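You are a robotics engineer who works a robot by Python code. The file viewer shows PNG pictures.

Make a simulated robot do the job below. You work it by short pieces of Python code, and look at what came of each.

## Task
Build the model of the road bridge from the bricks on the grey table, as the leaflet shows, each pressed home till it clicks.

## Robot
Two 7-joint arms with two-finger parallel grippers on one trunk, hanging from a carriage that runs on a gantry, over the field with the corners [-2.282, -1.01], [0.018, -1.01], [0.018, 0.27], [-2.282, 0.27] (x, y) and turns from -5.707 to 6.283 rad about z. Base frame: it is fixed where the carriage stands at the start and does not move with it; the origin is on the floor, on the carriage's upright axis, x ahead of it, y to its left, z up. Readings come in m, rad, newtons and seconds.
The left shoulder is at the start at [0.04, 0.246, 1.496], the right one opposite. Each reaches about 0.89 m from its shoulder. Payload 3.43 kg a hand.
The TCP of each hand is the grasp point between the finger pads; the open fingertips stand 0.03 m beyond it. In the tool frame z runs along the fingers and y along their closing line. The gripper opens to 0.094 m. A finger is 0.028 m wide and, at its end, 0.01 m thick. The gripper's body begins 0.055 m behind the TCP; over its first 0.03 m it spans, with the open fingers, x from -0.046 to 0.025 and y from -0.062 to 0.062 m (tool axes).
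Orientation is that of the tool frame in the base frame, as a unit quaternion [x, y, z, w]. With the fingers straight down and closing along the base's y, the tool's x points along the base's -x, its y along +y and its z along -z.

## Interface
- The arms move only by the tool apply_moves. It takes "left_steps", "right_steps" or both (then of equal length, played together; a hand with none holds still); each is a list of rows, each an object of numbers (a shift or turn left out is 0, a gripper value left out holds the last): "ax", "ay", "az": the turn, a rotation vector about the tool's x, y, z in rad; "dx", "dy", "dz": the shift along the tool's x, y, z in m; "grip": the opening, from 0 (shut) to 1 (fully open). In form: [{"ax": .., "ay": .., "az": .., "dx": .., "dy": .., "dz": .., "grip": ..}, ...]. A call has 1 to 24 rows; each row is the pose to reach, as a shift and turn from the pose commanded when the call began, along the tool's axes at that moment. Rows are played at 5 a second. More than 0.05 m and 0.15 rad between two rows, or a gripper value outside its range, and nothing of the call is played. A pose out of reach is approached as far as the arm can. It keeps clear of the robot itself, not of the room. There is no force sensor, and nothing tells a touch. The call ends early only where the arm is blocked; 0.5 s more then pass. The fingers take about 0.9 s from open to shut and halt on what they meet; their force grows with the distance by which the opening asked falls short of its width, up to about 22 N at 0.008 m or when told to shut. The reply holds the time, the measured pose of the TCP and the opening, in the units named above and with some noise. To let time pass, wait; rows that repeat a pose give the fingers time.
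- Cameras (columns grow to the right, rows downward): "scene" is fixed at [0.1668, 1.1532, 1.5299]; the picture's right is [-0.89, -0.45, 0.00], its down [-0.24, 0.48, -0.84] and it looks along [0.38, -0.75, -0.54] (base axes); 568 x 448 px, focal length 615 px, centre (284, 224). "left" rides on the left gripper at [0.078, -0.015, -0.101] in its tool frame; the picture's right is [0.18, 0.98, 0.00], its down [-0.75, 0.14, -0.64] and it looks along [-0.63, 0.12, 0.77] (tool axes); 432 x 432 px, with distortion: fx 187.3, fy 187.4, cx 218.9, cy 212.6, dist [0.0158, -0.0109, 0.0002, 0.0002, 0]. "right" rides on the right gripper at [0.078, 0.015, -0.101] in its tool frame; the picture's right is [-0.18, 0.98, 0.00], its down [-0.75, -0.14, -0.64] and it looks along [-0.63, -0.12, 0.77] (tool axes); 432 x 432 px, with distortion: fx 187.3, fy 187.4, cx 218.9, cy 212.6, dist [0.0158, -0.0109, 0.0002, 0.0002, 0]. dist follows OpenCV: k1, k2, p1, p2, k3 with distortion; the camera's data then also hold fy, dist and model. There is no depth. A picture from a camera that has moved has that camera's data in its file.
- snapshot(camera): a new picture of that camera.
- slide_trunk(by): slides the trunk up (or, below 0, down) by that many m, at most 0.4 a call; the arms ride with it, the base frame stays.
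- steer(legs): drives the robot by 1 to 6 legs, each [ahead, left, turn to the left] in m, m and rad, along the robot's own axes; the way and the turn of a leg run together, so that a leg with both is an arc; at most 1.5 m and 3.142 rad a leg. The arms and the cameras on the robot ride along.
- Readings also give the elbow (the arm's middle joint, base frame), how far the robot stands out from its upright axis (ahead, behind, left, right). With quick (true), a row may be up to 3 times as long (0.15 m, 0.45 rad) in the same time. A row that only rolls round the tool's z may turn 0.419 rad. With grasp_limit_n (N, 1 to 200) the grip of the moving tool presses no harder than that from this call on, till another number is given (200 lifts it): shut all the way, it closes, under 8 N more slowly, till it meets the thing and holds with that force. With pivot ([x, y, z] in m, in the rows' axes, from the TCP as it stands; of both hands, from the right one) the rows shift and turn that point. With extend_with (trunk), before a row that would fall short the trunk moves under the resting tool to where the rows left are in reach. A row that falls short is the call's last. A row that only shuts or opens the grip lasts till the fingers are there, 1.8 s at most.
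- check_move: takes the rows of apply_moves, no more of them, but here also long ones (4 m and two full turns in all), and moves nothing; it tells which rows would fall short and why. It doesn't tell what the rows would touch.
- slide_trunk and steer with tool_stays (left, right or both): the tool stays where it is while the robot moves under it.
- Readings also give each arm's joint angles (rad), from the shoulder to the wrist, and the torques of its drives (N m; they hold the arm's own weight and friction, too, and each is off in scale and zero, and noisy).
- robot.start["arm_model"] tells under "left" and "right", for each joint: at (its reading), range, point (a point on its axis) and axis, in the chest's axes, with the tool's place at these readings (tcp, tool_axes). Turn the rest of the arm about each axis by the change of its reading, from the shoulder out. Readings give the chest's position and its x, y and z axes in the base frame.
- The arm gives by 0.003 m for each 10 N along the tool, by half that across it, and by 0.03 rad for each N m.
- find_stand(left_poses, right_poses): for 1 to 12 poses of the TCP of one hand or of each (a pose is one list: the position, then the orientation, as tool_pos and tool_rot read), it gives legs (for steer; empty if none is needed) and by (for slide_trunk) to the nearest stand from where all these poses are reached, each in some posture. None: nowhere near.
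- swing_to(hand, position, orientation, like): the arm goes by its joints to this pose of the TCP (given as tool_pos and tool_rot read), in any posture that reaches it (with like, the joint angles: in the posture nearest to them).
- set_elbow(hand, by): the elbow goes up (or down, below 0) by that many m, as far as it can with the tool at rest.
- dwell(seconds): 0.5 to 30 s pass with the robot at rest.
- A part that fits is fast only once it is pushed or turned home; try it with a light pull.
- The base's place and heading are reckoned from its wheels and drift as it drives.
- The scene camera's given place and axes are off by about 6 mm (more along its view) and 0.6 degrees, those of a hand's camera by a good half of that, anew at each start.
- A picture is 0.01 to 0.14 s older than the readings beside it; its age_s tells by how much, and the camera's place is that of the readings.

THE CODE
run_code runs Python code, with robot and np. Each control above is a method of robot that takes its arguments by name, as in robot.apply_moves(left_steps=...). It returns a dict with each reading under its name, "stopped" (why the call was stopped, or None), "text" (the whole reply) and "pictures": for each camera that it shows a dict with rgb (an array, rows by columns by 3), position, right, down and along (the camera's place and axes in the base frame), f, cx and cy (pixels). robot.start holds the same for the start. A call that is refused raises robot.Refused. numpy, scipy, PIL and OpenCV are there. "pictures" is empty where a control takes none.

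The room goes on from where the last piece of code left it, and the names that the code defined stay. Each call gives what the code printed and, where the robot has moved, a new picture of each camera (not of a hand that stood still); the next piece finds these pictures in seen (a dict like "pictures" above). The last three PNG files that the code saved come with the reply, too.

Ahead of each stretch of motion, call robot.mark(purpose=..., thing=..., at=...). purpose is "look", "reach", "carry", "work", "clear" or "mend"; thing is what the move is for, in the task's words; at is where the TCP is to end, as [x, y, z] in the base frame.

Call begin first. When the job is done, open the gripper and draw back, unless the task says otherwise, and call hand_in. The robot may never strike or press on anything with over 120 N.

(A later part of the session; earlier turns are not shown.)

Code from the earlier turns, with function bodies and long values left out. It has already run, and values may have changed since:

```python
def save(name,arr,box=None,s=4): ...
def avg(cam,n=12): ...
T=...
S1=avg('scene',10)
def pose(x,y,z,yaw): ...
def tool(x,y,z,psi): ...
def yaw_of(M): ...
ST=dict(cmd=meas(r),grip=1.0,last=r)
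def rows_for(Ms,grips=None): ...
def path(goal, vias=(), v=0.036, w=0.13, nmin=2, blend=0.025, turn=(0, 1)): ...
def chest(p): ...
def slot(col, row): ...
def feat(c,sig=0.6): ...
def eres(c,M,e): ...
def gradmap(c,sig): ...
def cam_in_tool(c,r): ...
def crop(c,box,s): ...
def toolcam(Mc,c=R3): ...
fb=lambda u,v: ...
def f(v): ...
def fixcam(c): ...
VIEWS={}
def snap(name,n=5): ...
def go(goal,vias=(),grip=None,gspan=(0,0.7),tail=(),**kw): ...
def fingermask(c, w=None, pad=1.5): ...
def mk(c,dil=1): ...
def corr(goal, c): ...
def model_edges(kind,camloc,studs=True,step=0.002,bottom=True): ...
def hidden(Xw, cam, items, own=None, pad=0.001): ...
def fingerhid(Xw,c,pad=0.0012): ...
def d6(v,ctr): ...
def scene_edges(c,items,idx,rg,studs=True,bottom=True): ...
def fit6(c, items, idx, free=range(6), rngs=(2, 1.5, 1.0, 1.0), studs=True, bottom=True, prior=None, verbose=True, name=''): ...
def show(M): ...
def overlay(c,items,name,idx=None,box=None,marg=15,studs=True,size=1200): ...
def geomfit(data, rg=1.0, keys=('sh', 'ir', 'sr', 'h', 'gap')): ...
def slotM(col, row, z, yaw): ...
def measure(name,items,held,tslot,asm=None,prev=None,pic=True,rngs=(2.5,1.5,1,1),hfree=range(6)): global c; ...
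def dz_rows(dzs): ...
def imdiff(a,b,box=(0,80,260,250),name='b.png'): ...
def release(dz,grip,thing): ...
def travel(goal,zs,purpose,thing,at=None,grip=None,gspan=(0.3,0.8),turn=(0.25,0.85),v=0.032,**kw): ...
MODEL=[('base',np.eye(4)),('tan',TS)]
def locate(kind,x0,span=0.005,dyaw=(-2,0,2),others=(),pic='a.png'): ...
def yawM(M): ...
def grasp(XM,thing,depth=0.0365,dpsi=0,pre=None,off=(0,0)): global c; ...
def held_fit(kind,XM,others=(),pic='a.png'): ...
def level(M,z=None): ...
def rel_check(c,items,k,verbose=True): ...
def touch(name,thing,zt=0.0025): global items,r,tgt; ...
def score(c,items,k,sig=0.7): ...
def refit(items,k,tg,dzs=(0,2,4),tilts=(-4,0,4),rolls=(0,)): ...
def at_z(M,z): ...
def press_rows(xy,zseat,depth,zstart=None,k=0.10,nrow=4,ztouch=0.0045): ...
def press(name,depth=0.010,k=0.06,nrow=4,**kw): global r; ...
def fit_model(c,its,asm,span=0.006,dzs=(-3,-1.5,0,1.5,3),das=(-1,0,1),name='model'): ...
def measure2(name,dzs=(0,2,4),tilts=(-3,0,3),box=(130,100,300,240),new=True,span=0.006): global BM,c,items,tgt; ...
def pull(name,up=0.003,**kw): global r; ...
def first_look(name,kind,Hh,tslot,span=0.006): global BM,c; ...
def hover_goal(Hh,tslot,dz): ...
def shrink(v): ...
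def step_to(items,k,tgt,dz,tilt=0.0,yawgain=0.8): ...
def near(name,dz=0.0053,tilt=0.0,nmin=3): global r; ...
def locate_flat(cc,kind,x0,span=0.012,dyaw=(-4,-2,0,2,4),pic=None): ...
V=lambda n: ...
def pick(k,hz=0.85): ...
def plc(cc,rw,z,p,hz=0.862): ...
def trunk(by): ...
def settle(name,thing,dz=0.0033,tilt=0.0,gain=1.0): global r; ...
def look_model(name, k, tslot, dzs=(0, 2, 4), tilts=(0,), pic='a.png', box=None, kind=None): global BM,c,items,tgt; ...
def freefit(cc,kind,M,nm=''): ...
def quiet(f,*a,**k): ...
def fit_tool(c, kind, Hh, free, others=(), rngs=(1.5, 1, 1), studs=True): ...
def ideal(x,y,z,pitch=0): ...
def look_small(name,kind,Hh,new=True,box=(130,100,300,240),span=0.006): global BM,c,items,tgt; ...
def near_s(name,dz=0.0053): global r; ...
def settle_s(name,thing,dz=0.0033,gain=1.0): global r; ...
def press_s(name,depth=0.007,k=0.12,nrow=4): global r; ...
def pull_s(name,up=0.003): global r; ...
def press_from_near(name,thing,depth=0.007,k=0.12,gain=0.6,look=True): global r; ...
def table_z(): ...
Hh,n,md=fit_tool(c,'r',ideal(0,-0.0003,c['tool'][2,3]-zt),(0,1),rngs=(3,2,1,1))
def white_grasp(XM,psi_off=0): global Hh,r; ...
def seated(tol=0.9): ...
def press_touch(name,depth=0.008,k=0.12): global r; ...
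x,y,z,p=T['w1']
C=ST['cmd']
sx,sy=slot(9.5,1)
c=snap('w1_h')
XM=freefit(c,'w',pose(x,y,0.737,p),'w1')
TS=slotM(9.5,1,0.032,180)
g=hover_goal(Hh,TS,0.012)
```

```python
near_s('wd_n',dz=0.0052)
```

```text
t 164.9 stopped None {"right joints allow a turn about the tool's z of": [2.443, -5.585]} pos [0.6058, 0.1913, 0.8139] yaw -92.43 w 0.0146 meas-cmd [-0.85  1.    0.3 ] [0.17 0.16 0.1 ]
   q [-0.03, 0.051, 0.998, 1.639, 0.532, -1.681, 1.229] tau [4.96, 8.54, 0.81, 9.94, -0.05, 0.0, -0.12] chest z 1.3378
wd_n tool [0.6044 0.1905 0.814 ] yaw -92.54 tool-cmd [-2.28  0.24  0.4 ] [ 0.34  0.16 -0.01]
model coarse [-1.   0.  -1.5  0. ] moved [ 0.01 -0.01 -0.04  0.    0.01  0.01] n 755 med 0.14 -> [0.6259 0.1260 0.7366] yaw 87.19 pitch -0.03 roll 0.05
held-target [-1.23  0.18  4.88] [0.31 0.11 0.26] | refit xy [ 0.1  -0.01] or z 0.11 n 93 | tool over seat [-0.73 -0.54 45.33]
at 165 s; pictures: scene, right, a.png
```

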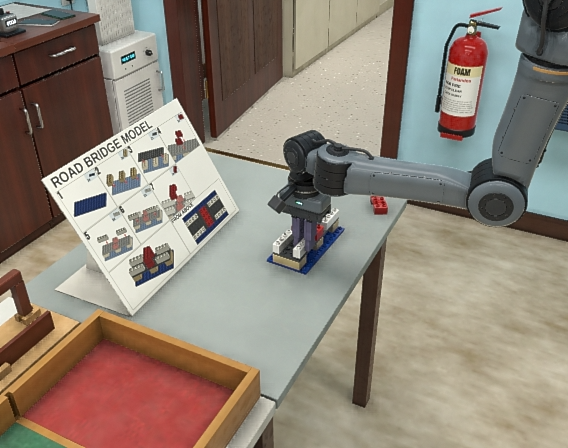

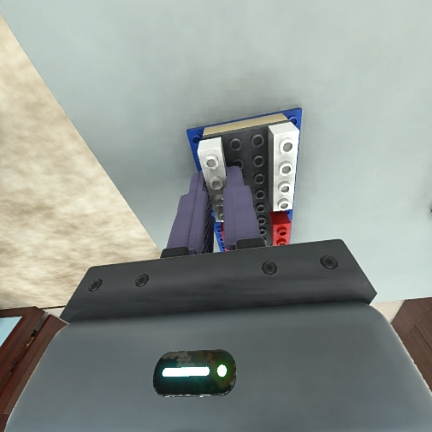

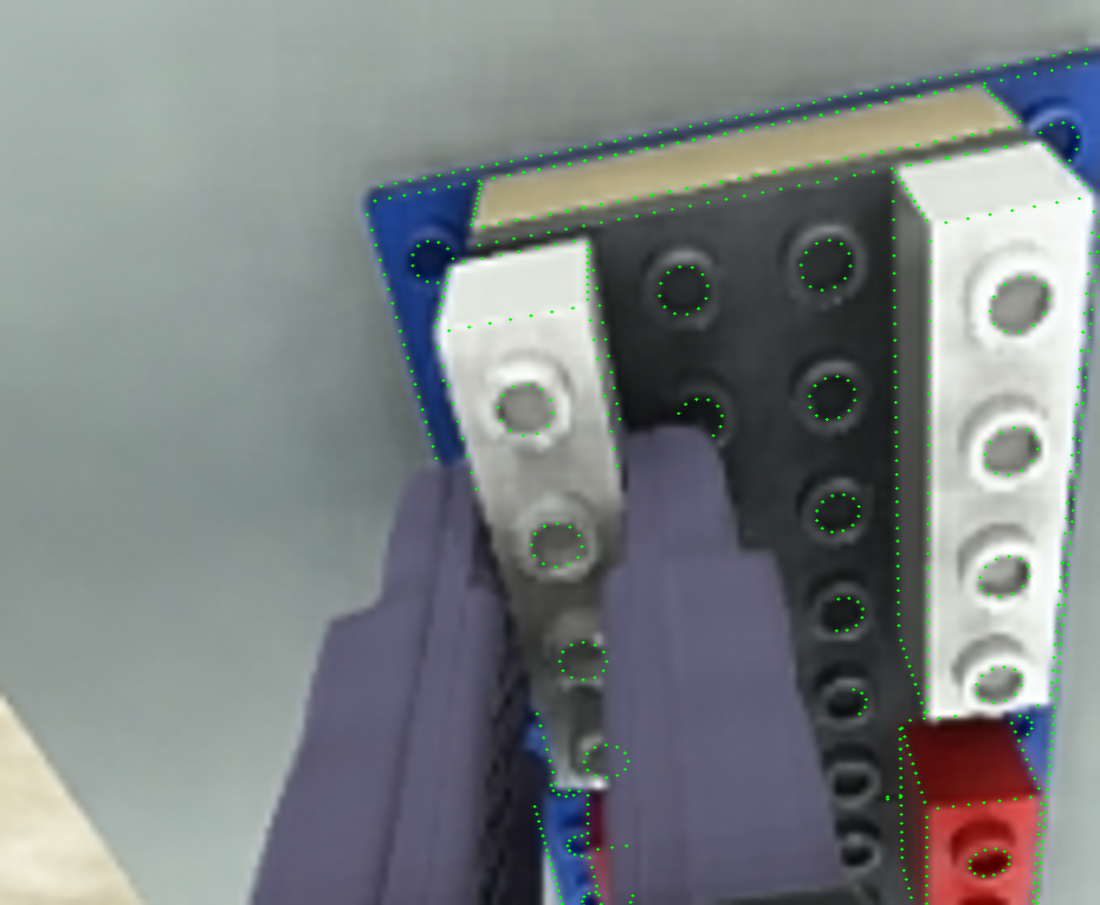

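```python
settle_s('wd_t','white 1x4 brick',dz=0.0036,gain=1.1)
```

```text
t 165.7 stopped None {"right joints allow a turn about the tool's z of": [2.443, -5.585]} pos [0.6081, 0.1904, 0.8147] yaw -92.43 w 0.0146 meas-cmd [0.48 0.25 2.38] [0.17 0.16 0.31]
   q [-0.024, 0.054, 1.0, 1.63, 0.532, -1.677, 1.227] tau [5.41, 8.34, 0.66, 8.89, -0.02, 0.16, -0.12] chest z 1.3379
wd_t tool [0.606  0.1895 0.8134] yaw -92.51 tool-cmd [-1.62 -0.69  1.05] [0.3  0.23 0.23]
model coarse [ 1. -1.  0.  0.] moved [ 0.01 -0.   -0.05  0.02  0.02  0.01] n 735 med 0.17 -> [0.6265 0.1251 0.7372] yaw 87.28 pitch 0.00 roll 0.01
held-target [-0.09 -0.01  3.75] [0.3  0.22 0.21] | refit xy [0.11 0.01] or z 0.13 n 96 | tool over seat [ 0.46 -0.71 44.19]
at 166 s; pictures: scene, a.png
```

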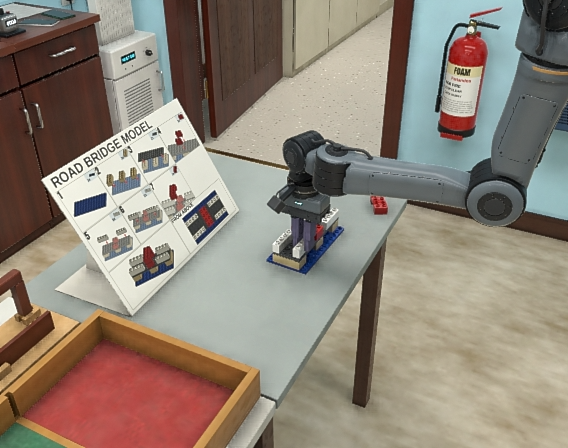

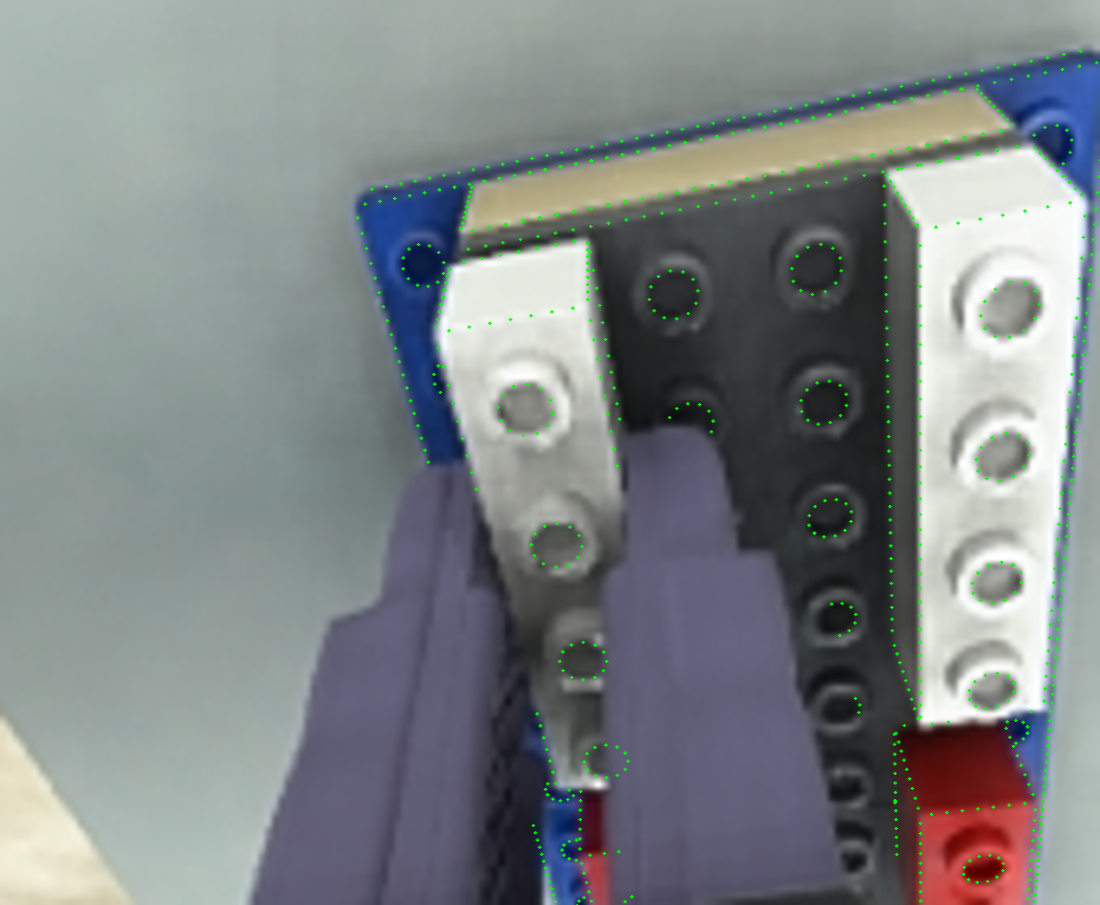

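```python
press_touch('wd_p')
assert seated()
pull_s('wd_f',up=0.0035)
save('b.png',VIEWS['p3_h']['rgb'],(0,40,90,180),7)
save('c.png',S1['rgb'],(355,180,405,230),16)
```

```text
t 166.7 stopped None {"right joints allow a turn about the tool's z of": [2.443, -5.76]} pos [0.6091, 0.1898, 0.811] yaw -92.59 w 0.0146 meas-cmd [ 2.68 -0.35 10.43] [0.24 0.08 0.14]
   q [-0.021, 0.049, 1.005, 1.62, 0.532, -1.663, 1.222] tau [2.51, 4.21, 1.62, 2.9, -0.18, 1.07, -0.21] chest z 1.3381
wd_p tool [0.6078 0.1897 0.8103] yaw -92.68 tool-cmd [ 1.34 -0.46  9.74] [0.23 0.06 0.05]
model coarse [2. 0. 0. 0.] moved [-0.01 -0.01  0.07 -0.07 -0.01 -0.01] n 708 med 0.14 -> [0.6283 0.1252 0.7379] yaw 87.22 pitch 0.01 roll -0.00
held-target [-0.05  0.08 -0.03] [0.24 0.06 0.09] | refit xy [ 0.06 -0.  ] or z 0.04 n 89 | tool over seat [ 0.38 -0.57 40.42]
t 167.6 stopped None {"right joints allow a turn about the tool's z of": [2.443, -5.585]} pos [0.6077, 0.1909, 0.812] yaw -92.51 w 0.0146 meas-cmd [ 0.08  0.75 -0.07] [0.41 0.07 0.22]
   q [-0.023, 0.051, 1.005, 1.628, 0.534, -1.674, 1.222] tau [5.5, 10.04, 0.65, 9.88, -0.05, -0.04, -0.09] chest z 1.3377
wd_f tool [0.6067 0.1909 0.8121] yaw -92.64 tool-cmd [-0.93  0.76 -0.01] [0.42 0.08 0.1 ]
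model coarse [-1.   1.   1.5  0. ] moved [ 0.   -0.01  0.07 -0.07 -0.03 -0.01] n 715 med 0.15 -> [0.6273 0.1267 0.7394] yaw 87.27 pitch -0.18 roll -0.02
held-target [-0.08  0.08  0.01] [0.24 0.11 0.09] | refit xy [0.06 0.01] or z 0.0 n 94 | tool over seat [ 0.36 -0.7  40.46]
at 168 s; pictures: scene, a.png, b.png, c.png
```

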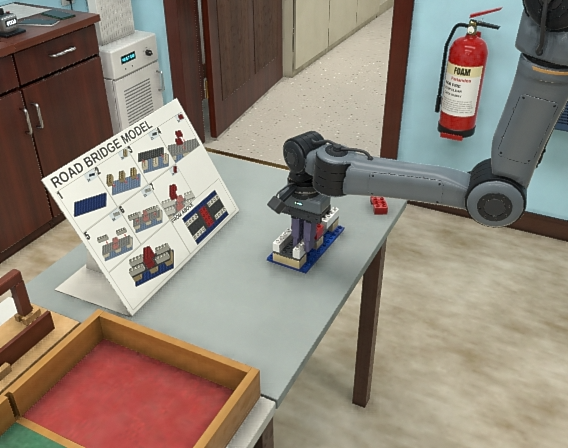

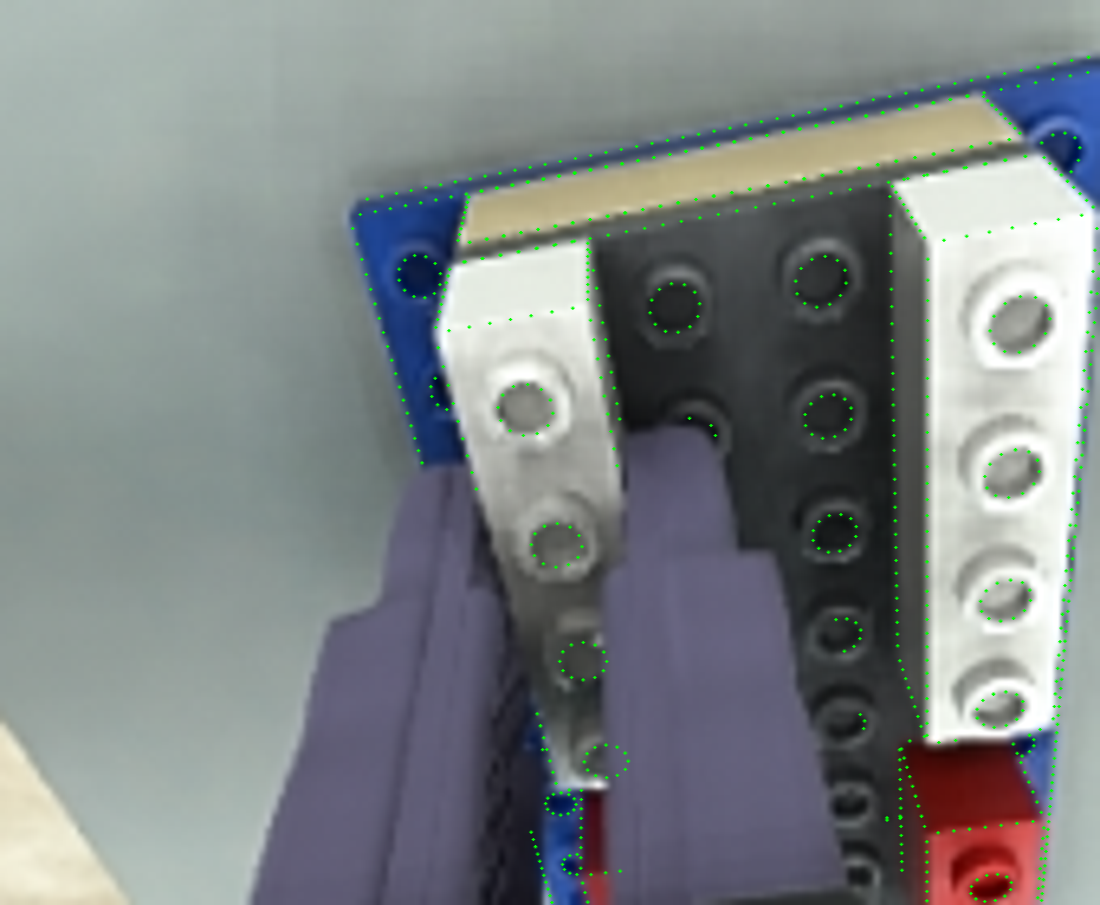

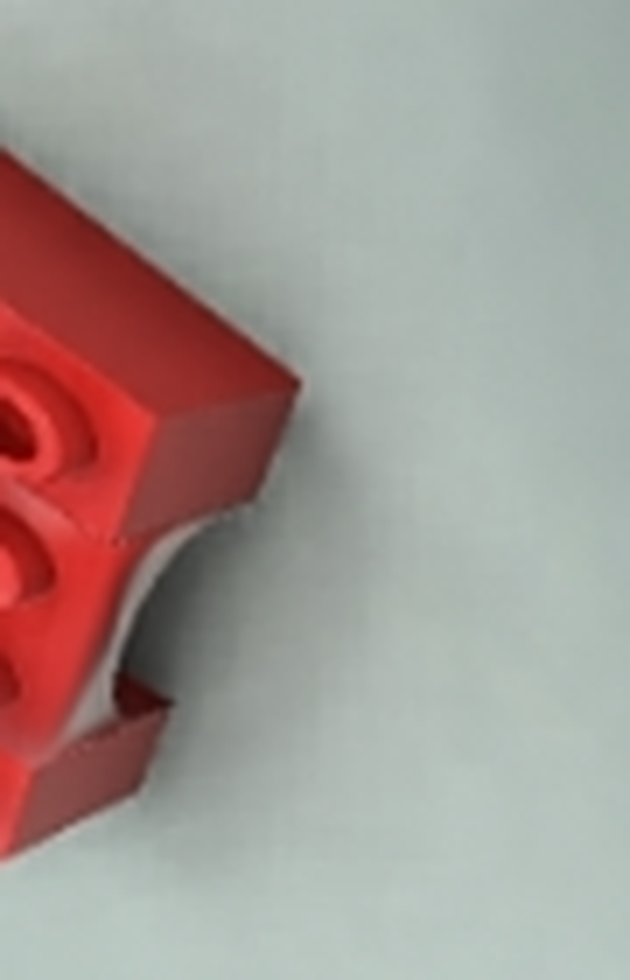

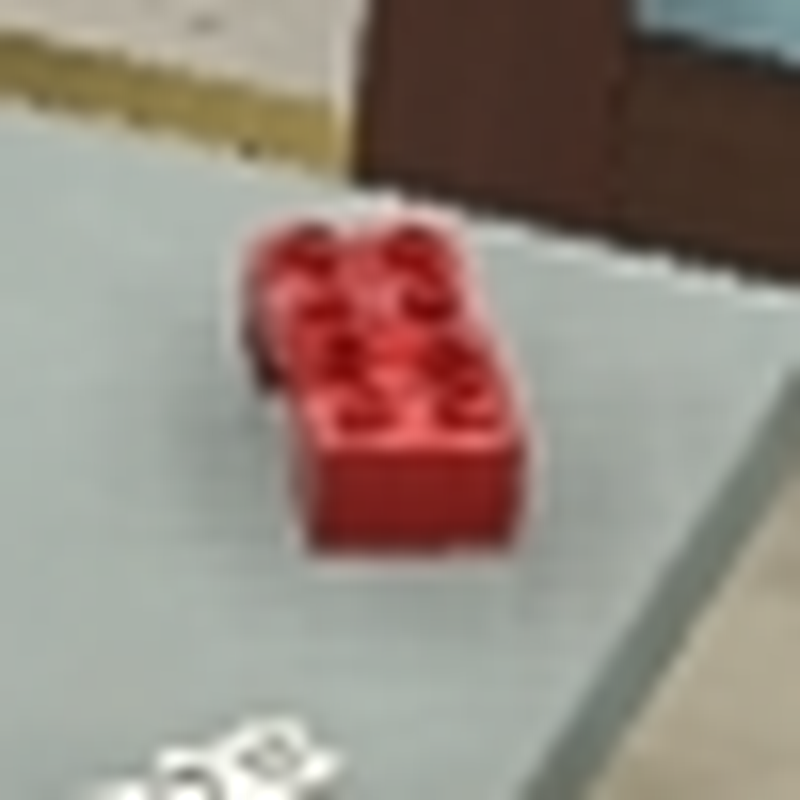

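```python
MODEL.append(('w',TS))
r=release(-0.003,0.31,'white 1x4 brick')
x,y,z,p=T['R']; C=ST['cmd']; sx,sy=slot(5.5,2.5)
for psi in (-2.8,-182.8):
    mid=(psi+p)/2
    seq=[at_z(C,0.858),tool(x,y,0.858,p),tool(x,y,0.774,p),tool(x,y,0.84,p),tool((x+sx)/2,(y+sy)/2,0.865,mid),tool(sx,sy,0.865,psi),tool(sx,sy,0.815,psi),tool(sx,sy,0.89,psi)]
    print(round(psi),robot.check_move(right_steps=rows_for(seq))['text'][:200])
```

```text
t 168.5 stopped None {"right joints allow a turn about the tool's z of": [2.443, -5.585]} pos [0.609, 0.1886, 0.8108] yaw -92.59 w 0.0298 meas-cmd [ 1.38 -1.55  1.73] [ 0.16 -0.    0.14]
   q [-0.023, 0.049, 1.005, 1.623, 0.534, -1.663, 1.222] tau [5.05, 9.41, 0.42, 9.42, -0.06, 0.0, -0.09] chest z 1.3379
-3 right hand would fall short: row 6, 8 (row 6: the arm would meet the robot's body; short by 0.019 m and 0.087 rad; another posture of the arm reaches the last pose; with extend_with the robot looks fo
-183 every row is in reach
at 169 s; pictures: scene, right
```

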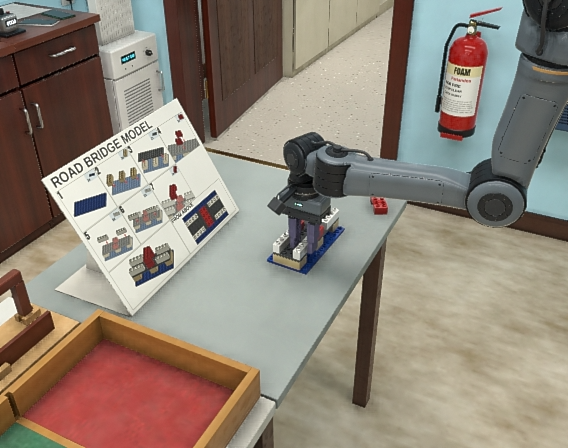

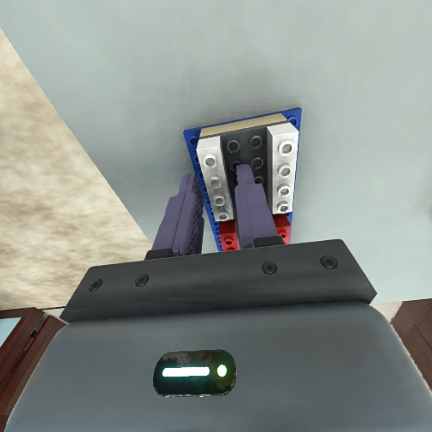

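```python
r=travel(tool(x,y,0.812,p),0.862,'reach','red arch',at=[x,y,0.776],grip=0.53,gspan=(0.35,0.8),turn=(0.25,0.9),v=0.034)
c=snap('R_h')
XM=freefit(c,'R',pose(x,y,0.737,p),'R'); overlay(c,[('R',XM)],'a.png',marg=30,size=800)
```

```text
t 171.4 stopped None {"right joints allow a turn about the tool's z of": [3.84, -4.538]} pos [0.5419, -0.096, 0.8116] yaw -60.83 w 0.0503 meas-cmd [ 1.96  0.36 -0.4 ] [ 0.2  -0.12  0.22]
   q [-0.042, 0.127, 1.82, 1.511, 0.178, -1.646, 0.209] tau [-3.32, 10.93, 0.09, 9.9, 0.05, -0.11, -0.06] chest z 1.3379
R_h tool [ 0.5411 -0.0961  0.8116] yaw -61.03 tool-cmd [ 1.14  0.21 -0.41] [ 0.26 -0.07  0.02]
R moved [-0.15  0.33  0.    0.    0.    0.04] n 159 med 0.19 -> [0.5388 -0.0970 0.7370] yaw -61.01 pitch 0.00 roll 0.00
R moved [ 0.07 -0.18 -0.85  0.    0.    0.1 ] n 368 med 0.10 -> [0.5389 -0.0972 0.7362] yaw -60.92 pitch 0.00 roll 0.00
at 171 s; pictures: scene, right, a.png
```

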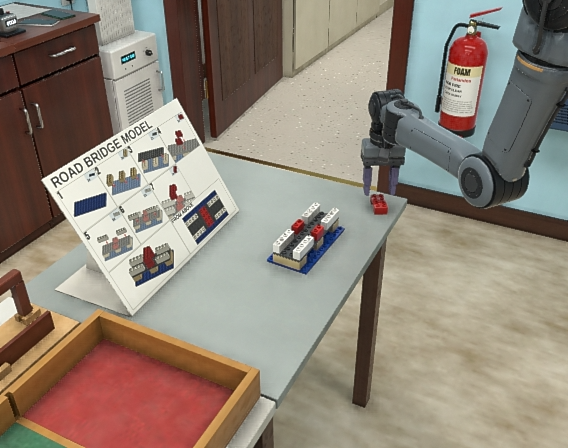

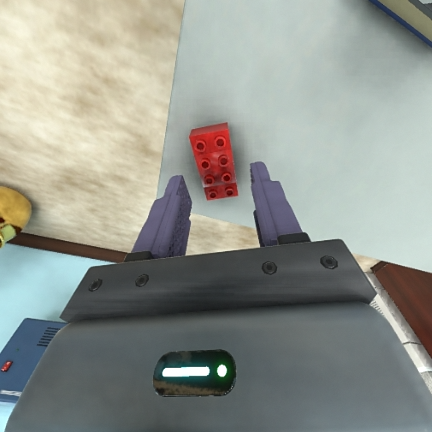

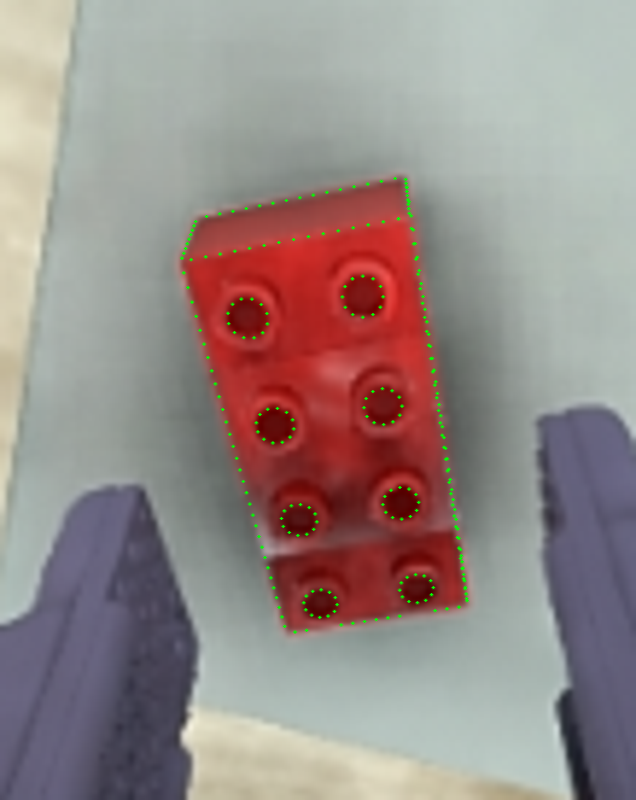

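```python
import inspect
from PIL import Image
s=robot.snapshot(camera='scene')['pictures']['scene']['rgb']
Image.fromarray(np.asarray(s).astype(np.uint8)).resize((1136,896),Image.LANCZOS).save('s.png')
h=robot.snapshot(camera='right')['pictures']['right']['rgb']
Image.fromarray(np.asarray(h).astype(np.uint8)).resize((1000,1000),Image.LANCZOS).save('h.png')
print(MODEL)
```

```text
[('base', array([[1., 0., 0., 0.],
       [0., 1., 0., 0.],
       [0., 0., 1., 0.],
       [0., 0., 0., 1.]])), ('tan', array([[ 2.22044605e-16,  1.00000000e+00,  0.00000000e+00,
         8.00000000e-02],
       [-1.00000000e+00,  2.22044605e-16, -0.00000000e+00,
        -0.00000000e+00],
       [-0.00000000e+00,  0.00000000e+00,  1.00000000e+00,
         6.40000000e-03],
       [ 0.00000000e+00,  0.00000000e+00,  0.00000000e+00,
         1.00000000e+00]])), ('tan', array([[ 2.22044605e-16,  1.00000000e+00,  0.00000000e+00,
         0.00000000e+00],
       [-1.00000000e+00,  2.22044605e-16, -0.00000000e+00,
        -0.00000000e+00],
       [-0.00000000e+00,  0.00000000e+00,  1.00000000e+00,
         6.40000000e-03],
       [ 0.00000000e+00,  0.00000000e+00,  0.00000000e+00,
         1.00000000e+00]])), ('tan', array([[ 2.22044605e-16,  1.00000000e+00,  0.00000000e+00,
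        -8.00000000e-02],
       [-1.00000000e+00,  2.22044605e-16, -0.00000000e+00,
        -0.00000000e+00],
       [-0.00000000e+00,  0.00000000e+00,  1.00000000e+00,
         6.40000000e-03],
       [ 0.00000000e+00,  0.00000000e+00,  0.00000000e+00,
         1.00000000e+00]])), ('g', array([[-1.0000000e+00, -1.2246468e-16,  0.0000000e+00, -4.8000000e-02],
       [ 1.2246468e-16, -1.0000000e+00,  0.0000000e+00, -0.0000000e+00],
       [ 0.0000000e+00,  0.0000000e+00,  1.0000000e+00,  2.5600000e-02],
       [ 0.0000000e+00,  0.0000000e+00,  0.0000000e+00,  1.0000000e+00]])), ('g', array([[-1.0000000e+00, -1.2246468e-16,  0.0000000e+00,  4.8000000e-02],
       [ 1.2246468e-16, -1.0000000e+00,  0.0000000e+00, -0.0000000e+00],
       [ 0.0000000e+00,  0.0000000e+00,  1.0000000e+00,  2.5600000e-02],
       [ 0.0000000e+00,  0.0000000e+00,  0.0000000e+00,  1.0000000e+00]])), ('r', array([[-1.0000000e+00, -1.2246468e-16,  0.0000000e+00,  0.0000000e+00],
       [ 1.2246468e-16, -1.0000000e+00,  0.0000000e+00, -2.4000000e-02],
       [ 0.0000000e+00,  0.0000000e+00,  1.0000000e+00,  3.2000000e-02],
       [ 0.0000000e+00,  0.0000000e+00,  0.0000000e+00,  1.0000000e+00]])), ('r', array([[-1.0000000e+00, -1.2246468e-16,  0.0000000e+00,  0.0000000e+00],
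       [ 1.2246468e-16, -1.0000000e+00,  0.0000000e+00,  2.4000000e-02],
       [ 0.0000000e+00,  0.0000000e+00,  1.0000000e+00,  3.2000000e-02],
       [ 0.0000000e+00,  0.0000000e+00,  0.0000000e+00,  1.0000000e+00]])), ('w', array([[-1.0000000e+00, -1.2246468e-16,  0.0000000e+00,  6.4000000e-02],
       [ 1.2246468e-16, -1.0000000e+00,  0.0000000e+00, -2.4000000e-02],
       [ 0.0000000e+00,  0.0000000e+00,  1.0000000e+00,  3.2000000e-02],
       [ 0.0000000e+00,  0.0000000e+00,  0.0000000e+00,  1.0000000e+00]])), ('w', array([[-1.0000000e+00, -1.2246468e-16,  0.0000000e+00, -6.4000000e-02],
       [ 1.2246468e-16, -1.0000000e+00,  0.0000000e+00, -2.4000000e-02],
       [ 0.0000000e+00,  0.0000000e+00,  1.0000000e+00,  3.2000000e-02],
       [ 0.0000000e+00,  0.0000000e+00,  0.0000000e+00,  1.0000000e+00]])), ('w', array([[-1.0000000e+00, -1.2246468e-16,  0.0000000e+00, -6.4000000e-02],
       [ 1.2246468e-16, -1.0000000e+00,  0.0000000e+00,  2.4000000e-02],
       [ 0.0000000e+00,  0.0000000e+00,  1.0000000e+00,  3.2000000e-02],
       [ 0.0000000e+00,  0.0000000e+00,  0.0000000e+00,  1.0000000e+00]])), ('w', array([[-1.0000000e+00, -1.2246468e-16,  0.0000000e+00,  6.4000000e-02],
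       [ 1.2246468e-16, -1.0000000e+00,  0.0000000e+00,  2.4000000e-02],
       [ 0.0000000e+00,  0.0000000e+00,  1.0000000e+00,  3.2000000e-02],
       [ 0.0000000e+00,  0.0000000e+00,  0.0000000e+00,  1.0000000e+00]]))]
at 171 s; pictures: s.png, h.png
```

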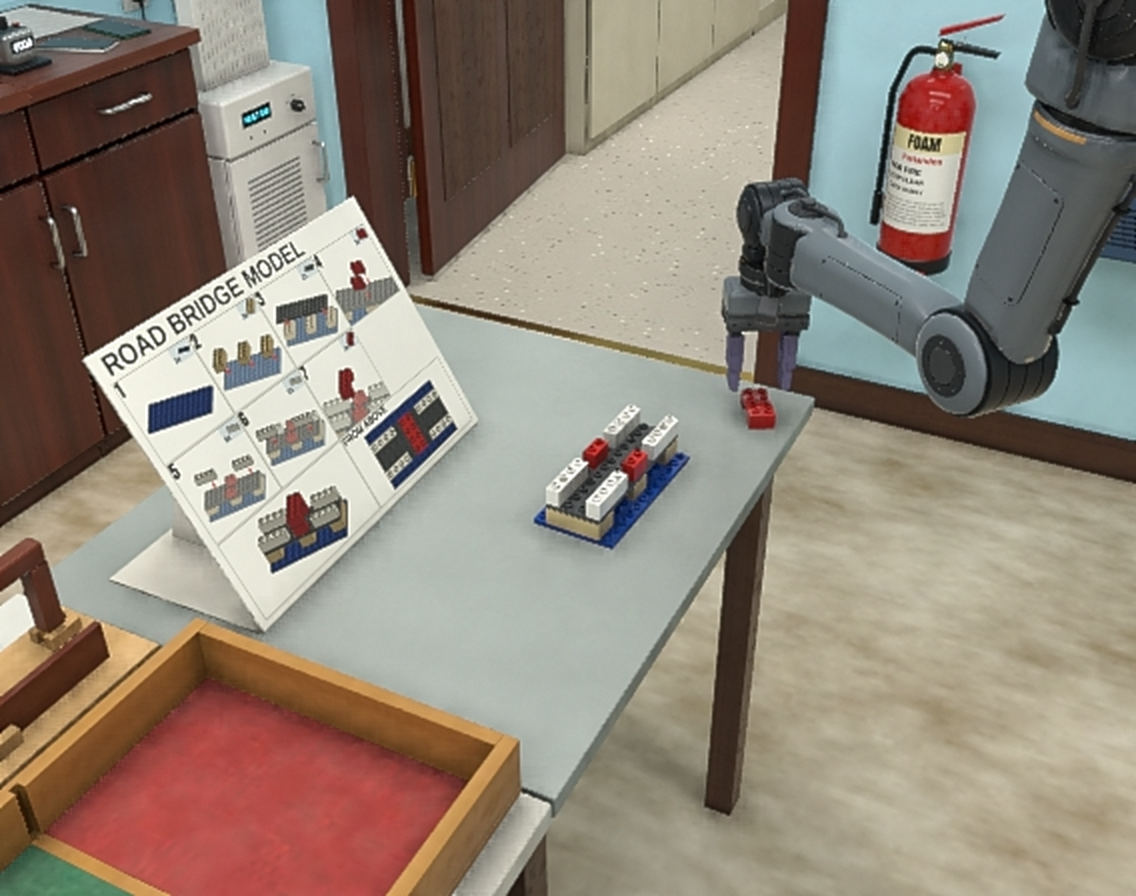

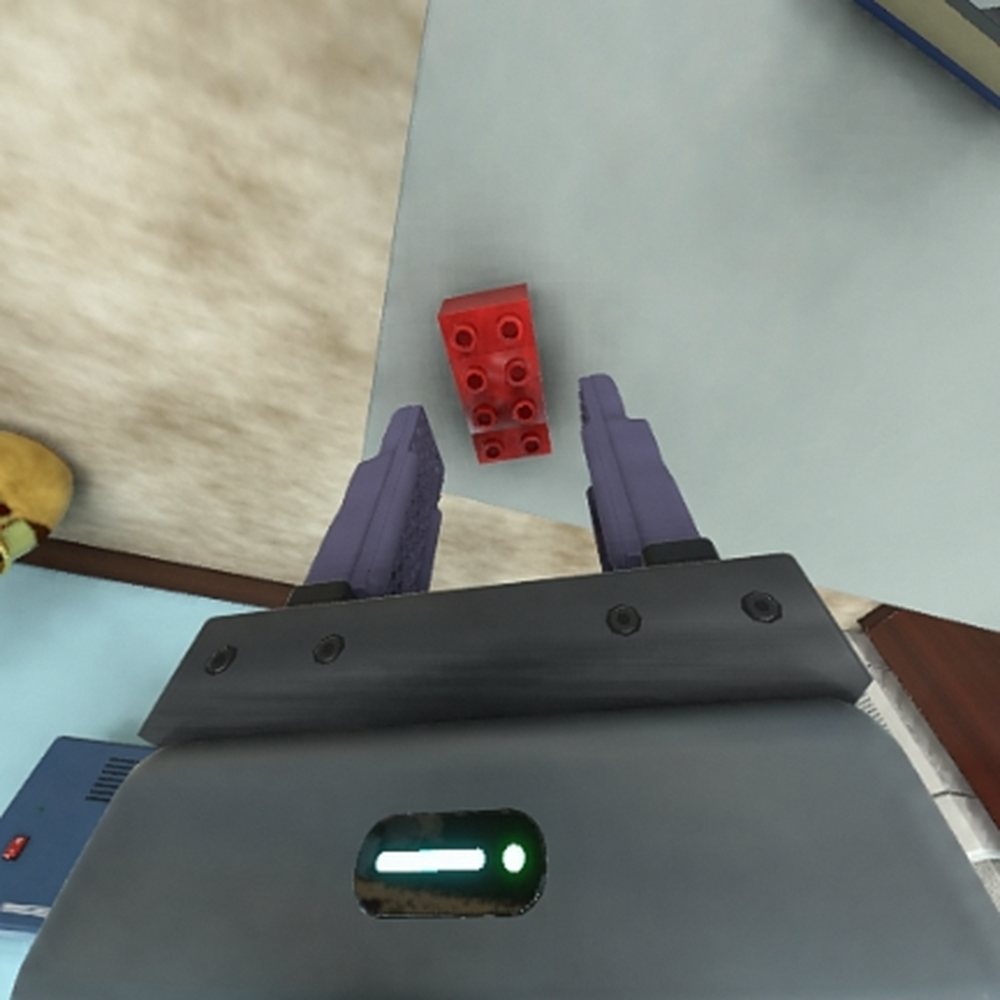

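```python
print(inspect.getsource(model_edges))
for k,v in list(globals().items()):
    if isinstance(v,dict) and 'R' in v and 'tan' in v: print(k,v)
overlay(c,[('R',XM)],'a.png',marg=20,size=900)
sc=avg('scene',8)
save('s.png',sc['rgb'],(355,180,405,225),16)
save('l.png',sc['rgb'],(110,160,240,300),8)
```

```text
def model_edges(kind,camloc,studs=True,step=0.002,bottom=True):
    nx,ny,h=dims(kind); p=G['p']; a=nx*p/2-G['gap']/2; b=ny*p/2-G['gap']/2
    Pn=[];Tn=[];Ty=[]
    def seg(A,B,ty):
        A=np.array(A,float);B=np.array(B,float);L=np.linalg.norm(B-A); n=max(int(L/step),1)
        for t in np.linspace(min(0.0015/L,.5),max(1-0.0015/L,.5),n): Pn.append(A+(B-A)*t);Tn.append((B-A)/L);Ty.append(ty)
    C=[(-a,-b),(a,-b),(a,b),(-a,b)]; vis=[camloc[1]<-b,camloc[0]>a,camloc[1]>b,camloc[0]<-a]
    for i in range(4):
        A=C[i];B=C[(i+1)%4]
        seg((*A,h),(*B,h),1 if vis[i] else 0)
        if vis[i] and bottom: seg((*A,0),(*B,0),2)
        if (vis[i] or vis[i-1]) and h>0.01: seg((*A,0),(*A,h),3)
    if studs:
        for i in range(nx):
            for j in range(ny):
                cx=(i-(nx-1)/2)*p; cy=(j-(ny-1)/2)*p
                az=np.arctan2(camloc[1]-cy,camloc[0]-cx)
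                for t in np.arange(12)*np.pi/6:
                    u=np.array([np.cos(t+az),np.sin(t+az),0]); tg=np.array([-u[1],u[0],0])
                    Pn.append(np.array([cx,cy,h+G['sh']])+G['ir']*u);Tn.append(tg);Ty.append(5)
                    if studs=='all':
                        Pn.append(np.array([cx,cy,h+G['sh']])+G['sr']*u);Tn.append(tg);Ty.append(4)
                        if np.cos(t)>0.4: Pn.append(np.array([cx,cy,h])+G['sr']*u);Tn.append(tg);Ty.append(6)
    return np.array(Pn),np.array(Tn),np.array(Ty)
at 171 s; pictures: a.png, s.png, l.png
```

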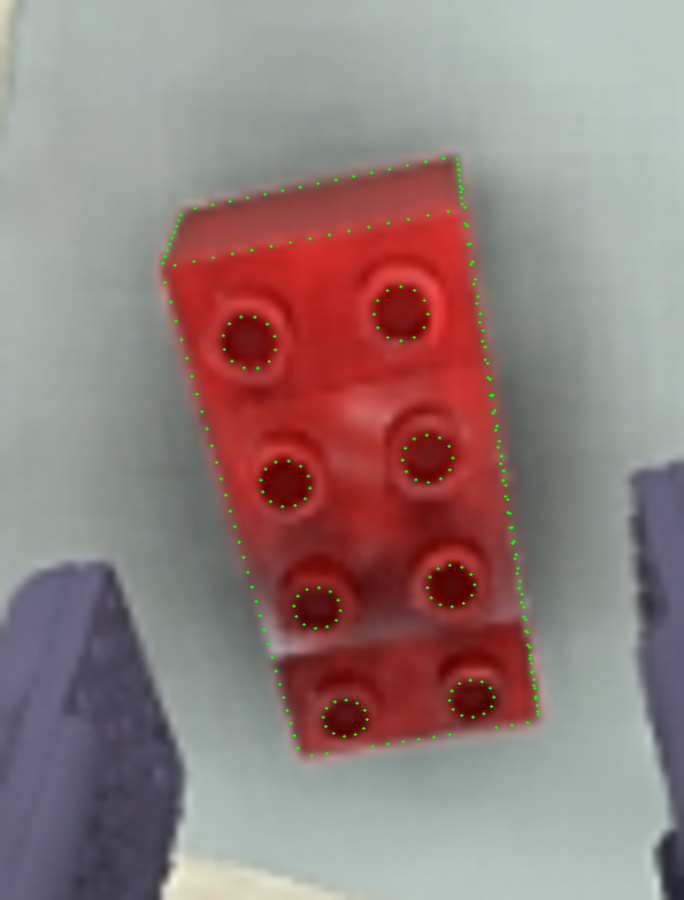

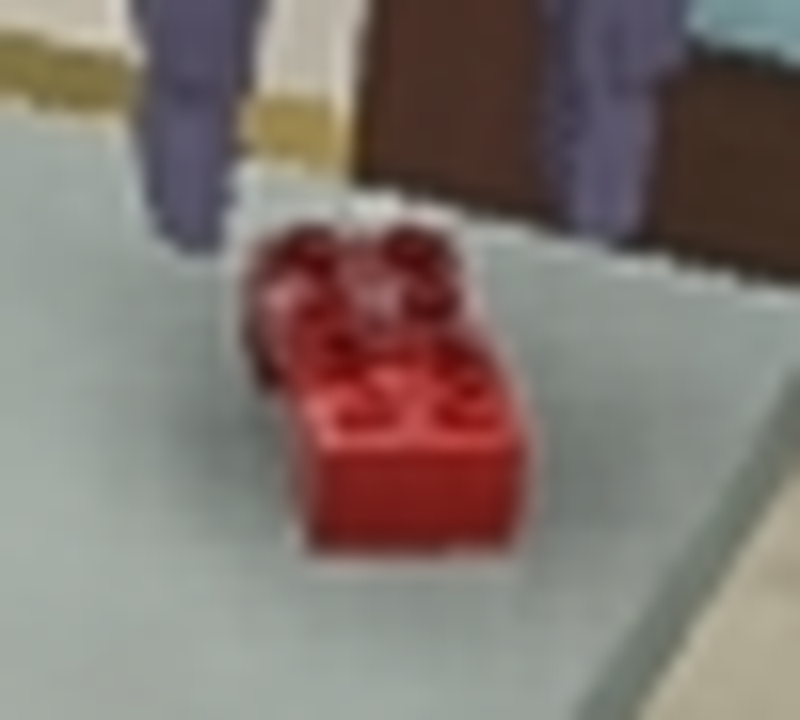

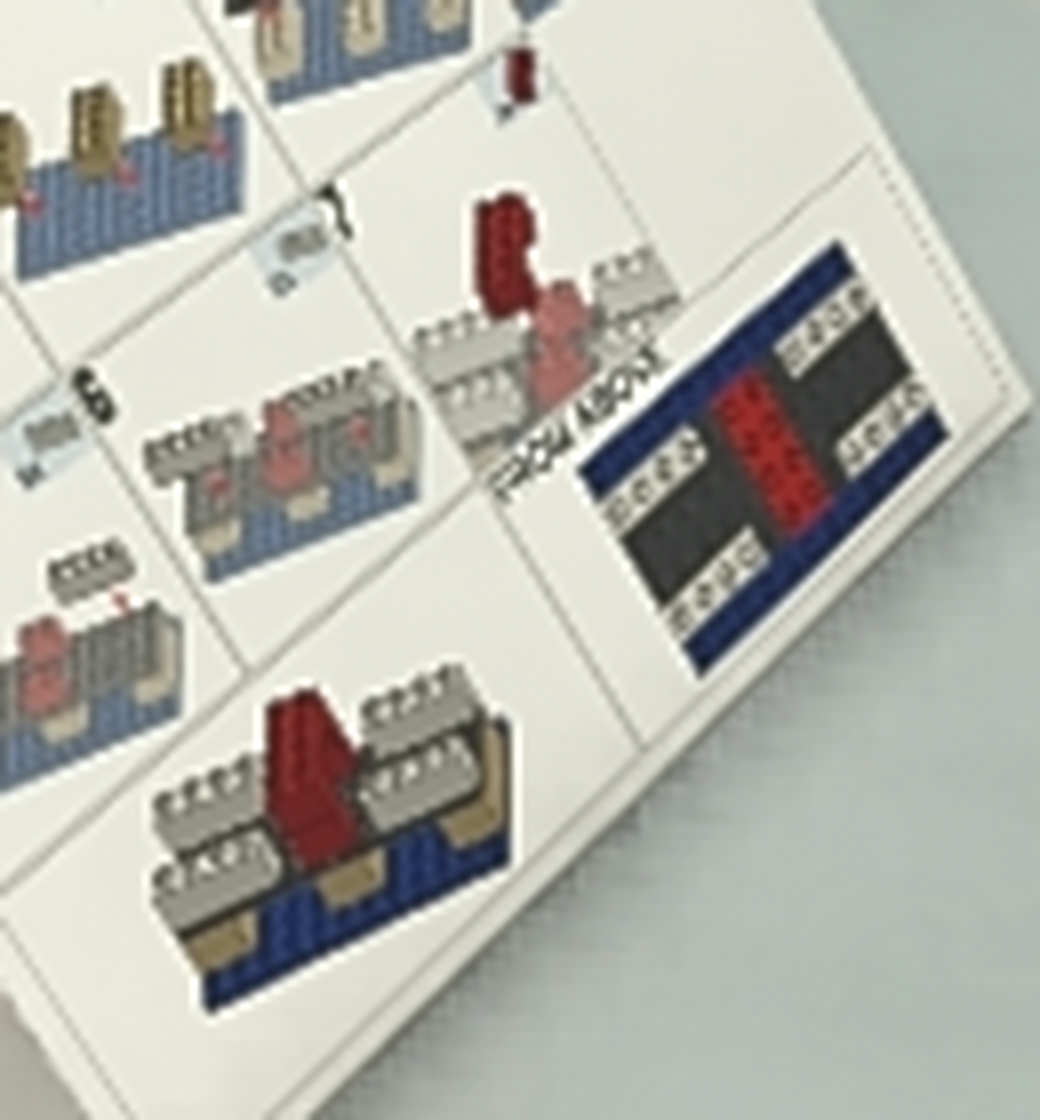

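```python
r=grasp(XM,'red arch',depth=0.0385,pre=0.47)
Hh=held_fit('R',XM)
KIND='R'
for yw in (-90,90):
    TS=slotM(5.5,2.5,0.0512,yw); g=hover_goal(Hh,TS,0.012); print(yw,g[:3,3].round(4),yaw_of(g))
```

```text
t 172.9 stopped None {"right joints allow a turn about the tool's z of": [4.538, -5.585]} pos [0.5385, -0.0978, 0.7748] yaw -60.93 w 0.0309 meas-cmd [ 0.77 -0.38 -0.27] [0.06 0.05 0.02]
   q [-0.033, 0.129, 1.833, 1.408, 0.175, -1.539, 0.202] tau [-3.28, 11.76, 0.19, 9.51, -0.03, -0.08, -0.12] chest z 1.3379
g_84 tool [ 0.5373 -0.0982  0.7749] yaw -61.03 tool-cmd [-0.47 -0.79 -0.18] [ 0.09  0.04 -0.09]
held moved [ 0.28  0.46  0.31  0.83 -0.27 -0.01] n 203 med 0.24 -> [0.5388 -0.0973 0.7372] yaw -60.90 pitch 0.60 roll 0.64
in tool [0.0001 0.0019 0.0377]
-90 [0.6273 0.1247 0.8379] -2.8549464439712473
90 [0.6273 0.1286 0.8379] 177.14505355602873
at 173 s; pictures: scene, right, a.png
```

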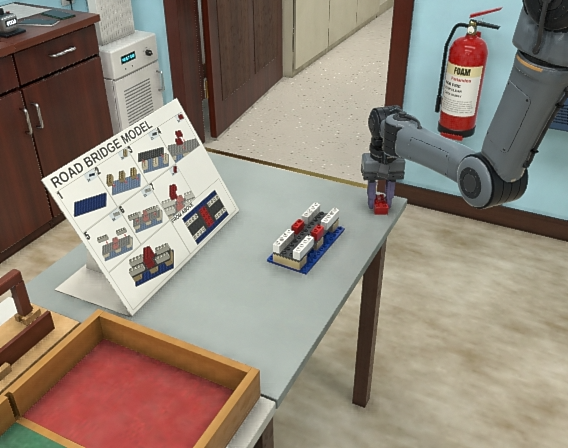

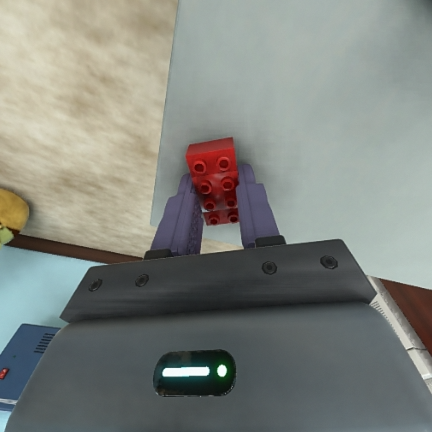

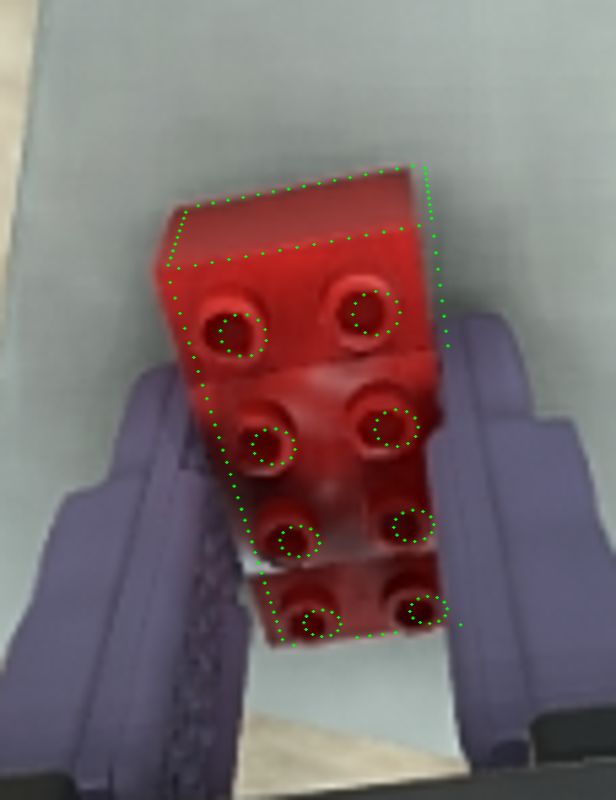

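```python
H0=Hh.copy(); H0[1,3]=0.0
it=[('R',c['tool']@H0)]
it,_=fit6(c,it,[0],studs=True,free=(0,1,2,5),rngs=(2,1.5),verbose=False)
it,_=fit6(c,it,[0],studs='all',rngs=(1.5,1,1),name='held',prior=[0,0,0,0.5,0.5,0])
Hh=np.linalg.inv(c['tool'])@it[0][1]; print(Hh.round(4))
overlay(c,it,'a.png',idx=[0],marg=30,size=900)
def try_travel(goal,zs,turn=(0.25,0.85),v=0.032,**pk):
    p0=ST['cmd'][:3,3]; p1=goal[:3,3]
    vias=[(p0[0],p0[1],zs)]+([(p1[0],p1[1],zs)] if zs>p1[2]+0.004 else [])
    Ms=path(goal,vias,turn=turn,v=v,**pk)
    if len(Ms)>24: return len(Ms)
    return len(Ms),robot.check_move(right_steps=rows_for(Ms,[None]*len(Ms)))['text']
for yw in (-90,90):
    TS=slotM(5.5,2.5,0.0512,yw); g=hover_goal(Hh,TS,0.012); print(yw,g[:3,3].round(4),yaw_of(g))
    for zs in (0.85,0.858):
        print(zs,try_travel(g,zs))
```

```text
held moved [-0.03 -0.35 -0.12 -1.08  0.   -0.04] n 295 med 0.13 -> [0.5371 -0.0986 0.7369] yaw -61.31 pitch -0.35 roll 0.12
[[-1.00e+00 -4.70e-03  4.30e-03 -2.00e-04]
 [-4.70e-03  1.00e+00 -5.10e-03 -3.00e-04]
 [-4.30e-03 -5.10e-03 -1.00e+00  3.79e-02]
 [ 0.00e+00  0.00e+00  0.00e+00  1.00e+00]]
-90 [0.6271 0.1269 0.8381] -2.455948504382028
0.85 (14, 'every row is in reach')
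0.858 (14, 'every row is in reach')
90 [0.6275 0.1264 0.8381] 177.54405149561796
0.85 28
0.858 28
at 173 s; pictures: scene, a.png
```

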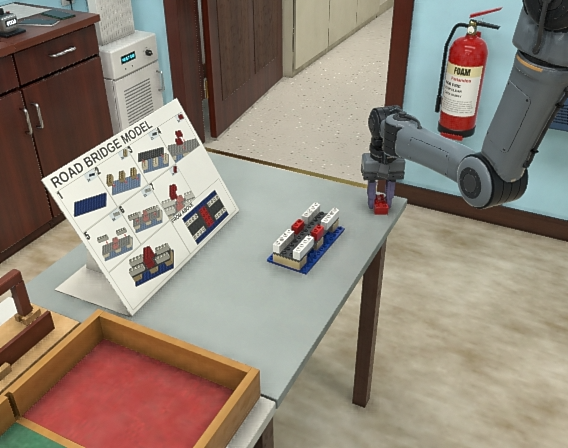

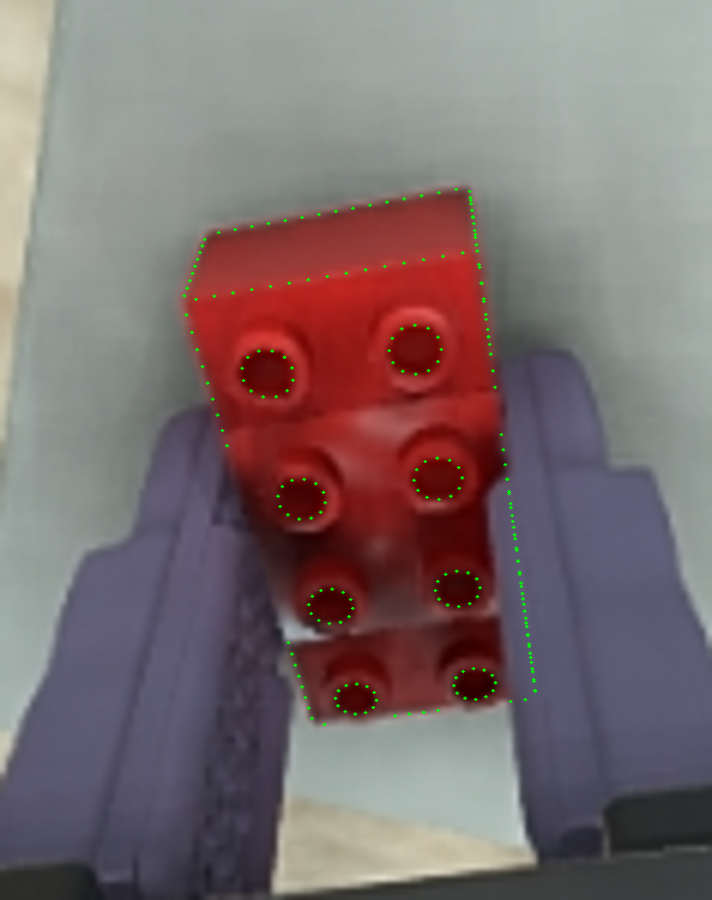

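```python
TS=slotM(5.5,2.5,0.0512,-90); g=hover_goal(Hh,TS,0.012)
r=travel(g,0.858,'carry','red arch',at=[g[0,3],g[1,3],g[2,3]-0.012])
look_small('R_over','R',Hh,box=(90,60,340,260))
```

```text
t 177.8 stopped None {"right joints allow a turn about the tool's z of": [6.283, -0.698]} pos [0.627, 0.1267, 0.8388] yaw -2.41 w 0.0309 meas-cmd [-0.06 -0.22  0.65] [ 0.23 -0.    0.05]
   q [1.145, 0.473, 2.105, 1.499, 1.22, -0.356, -2.396] tau [11.58, 5.17, -8.59, 3.24, -0.09, -0.13, -0.13] chest z 1.3402
R_over tool [0.6266 0.1259 0.8374] yaw -2.65 tool-cmd [-0.42 -1.   -0.71] [ 0.06  0.1  -0.19]
model coarse [ 3. -1.  0.  0.] moved [ 0.02  0.    0.01  0.   -0.04  0.  ] n 1798 med 0.13 -> [0.6303 0.1258 0.7364] yaw 87.21 pitch 0.09 roll 0.00
held-target [-3.48 -0.18 11.85] [ 0.43 -0.16 -0.12] | refit xy [-0.22  0.1 ] or z -0.36 n 178 | tool over seat [-3.62  0.05 49.8 ]
at 178 s; pictures: scene, right, a.png
```

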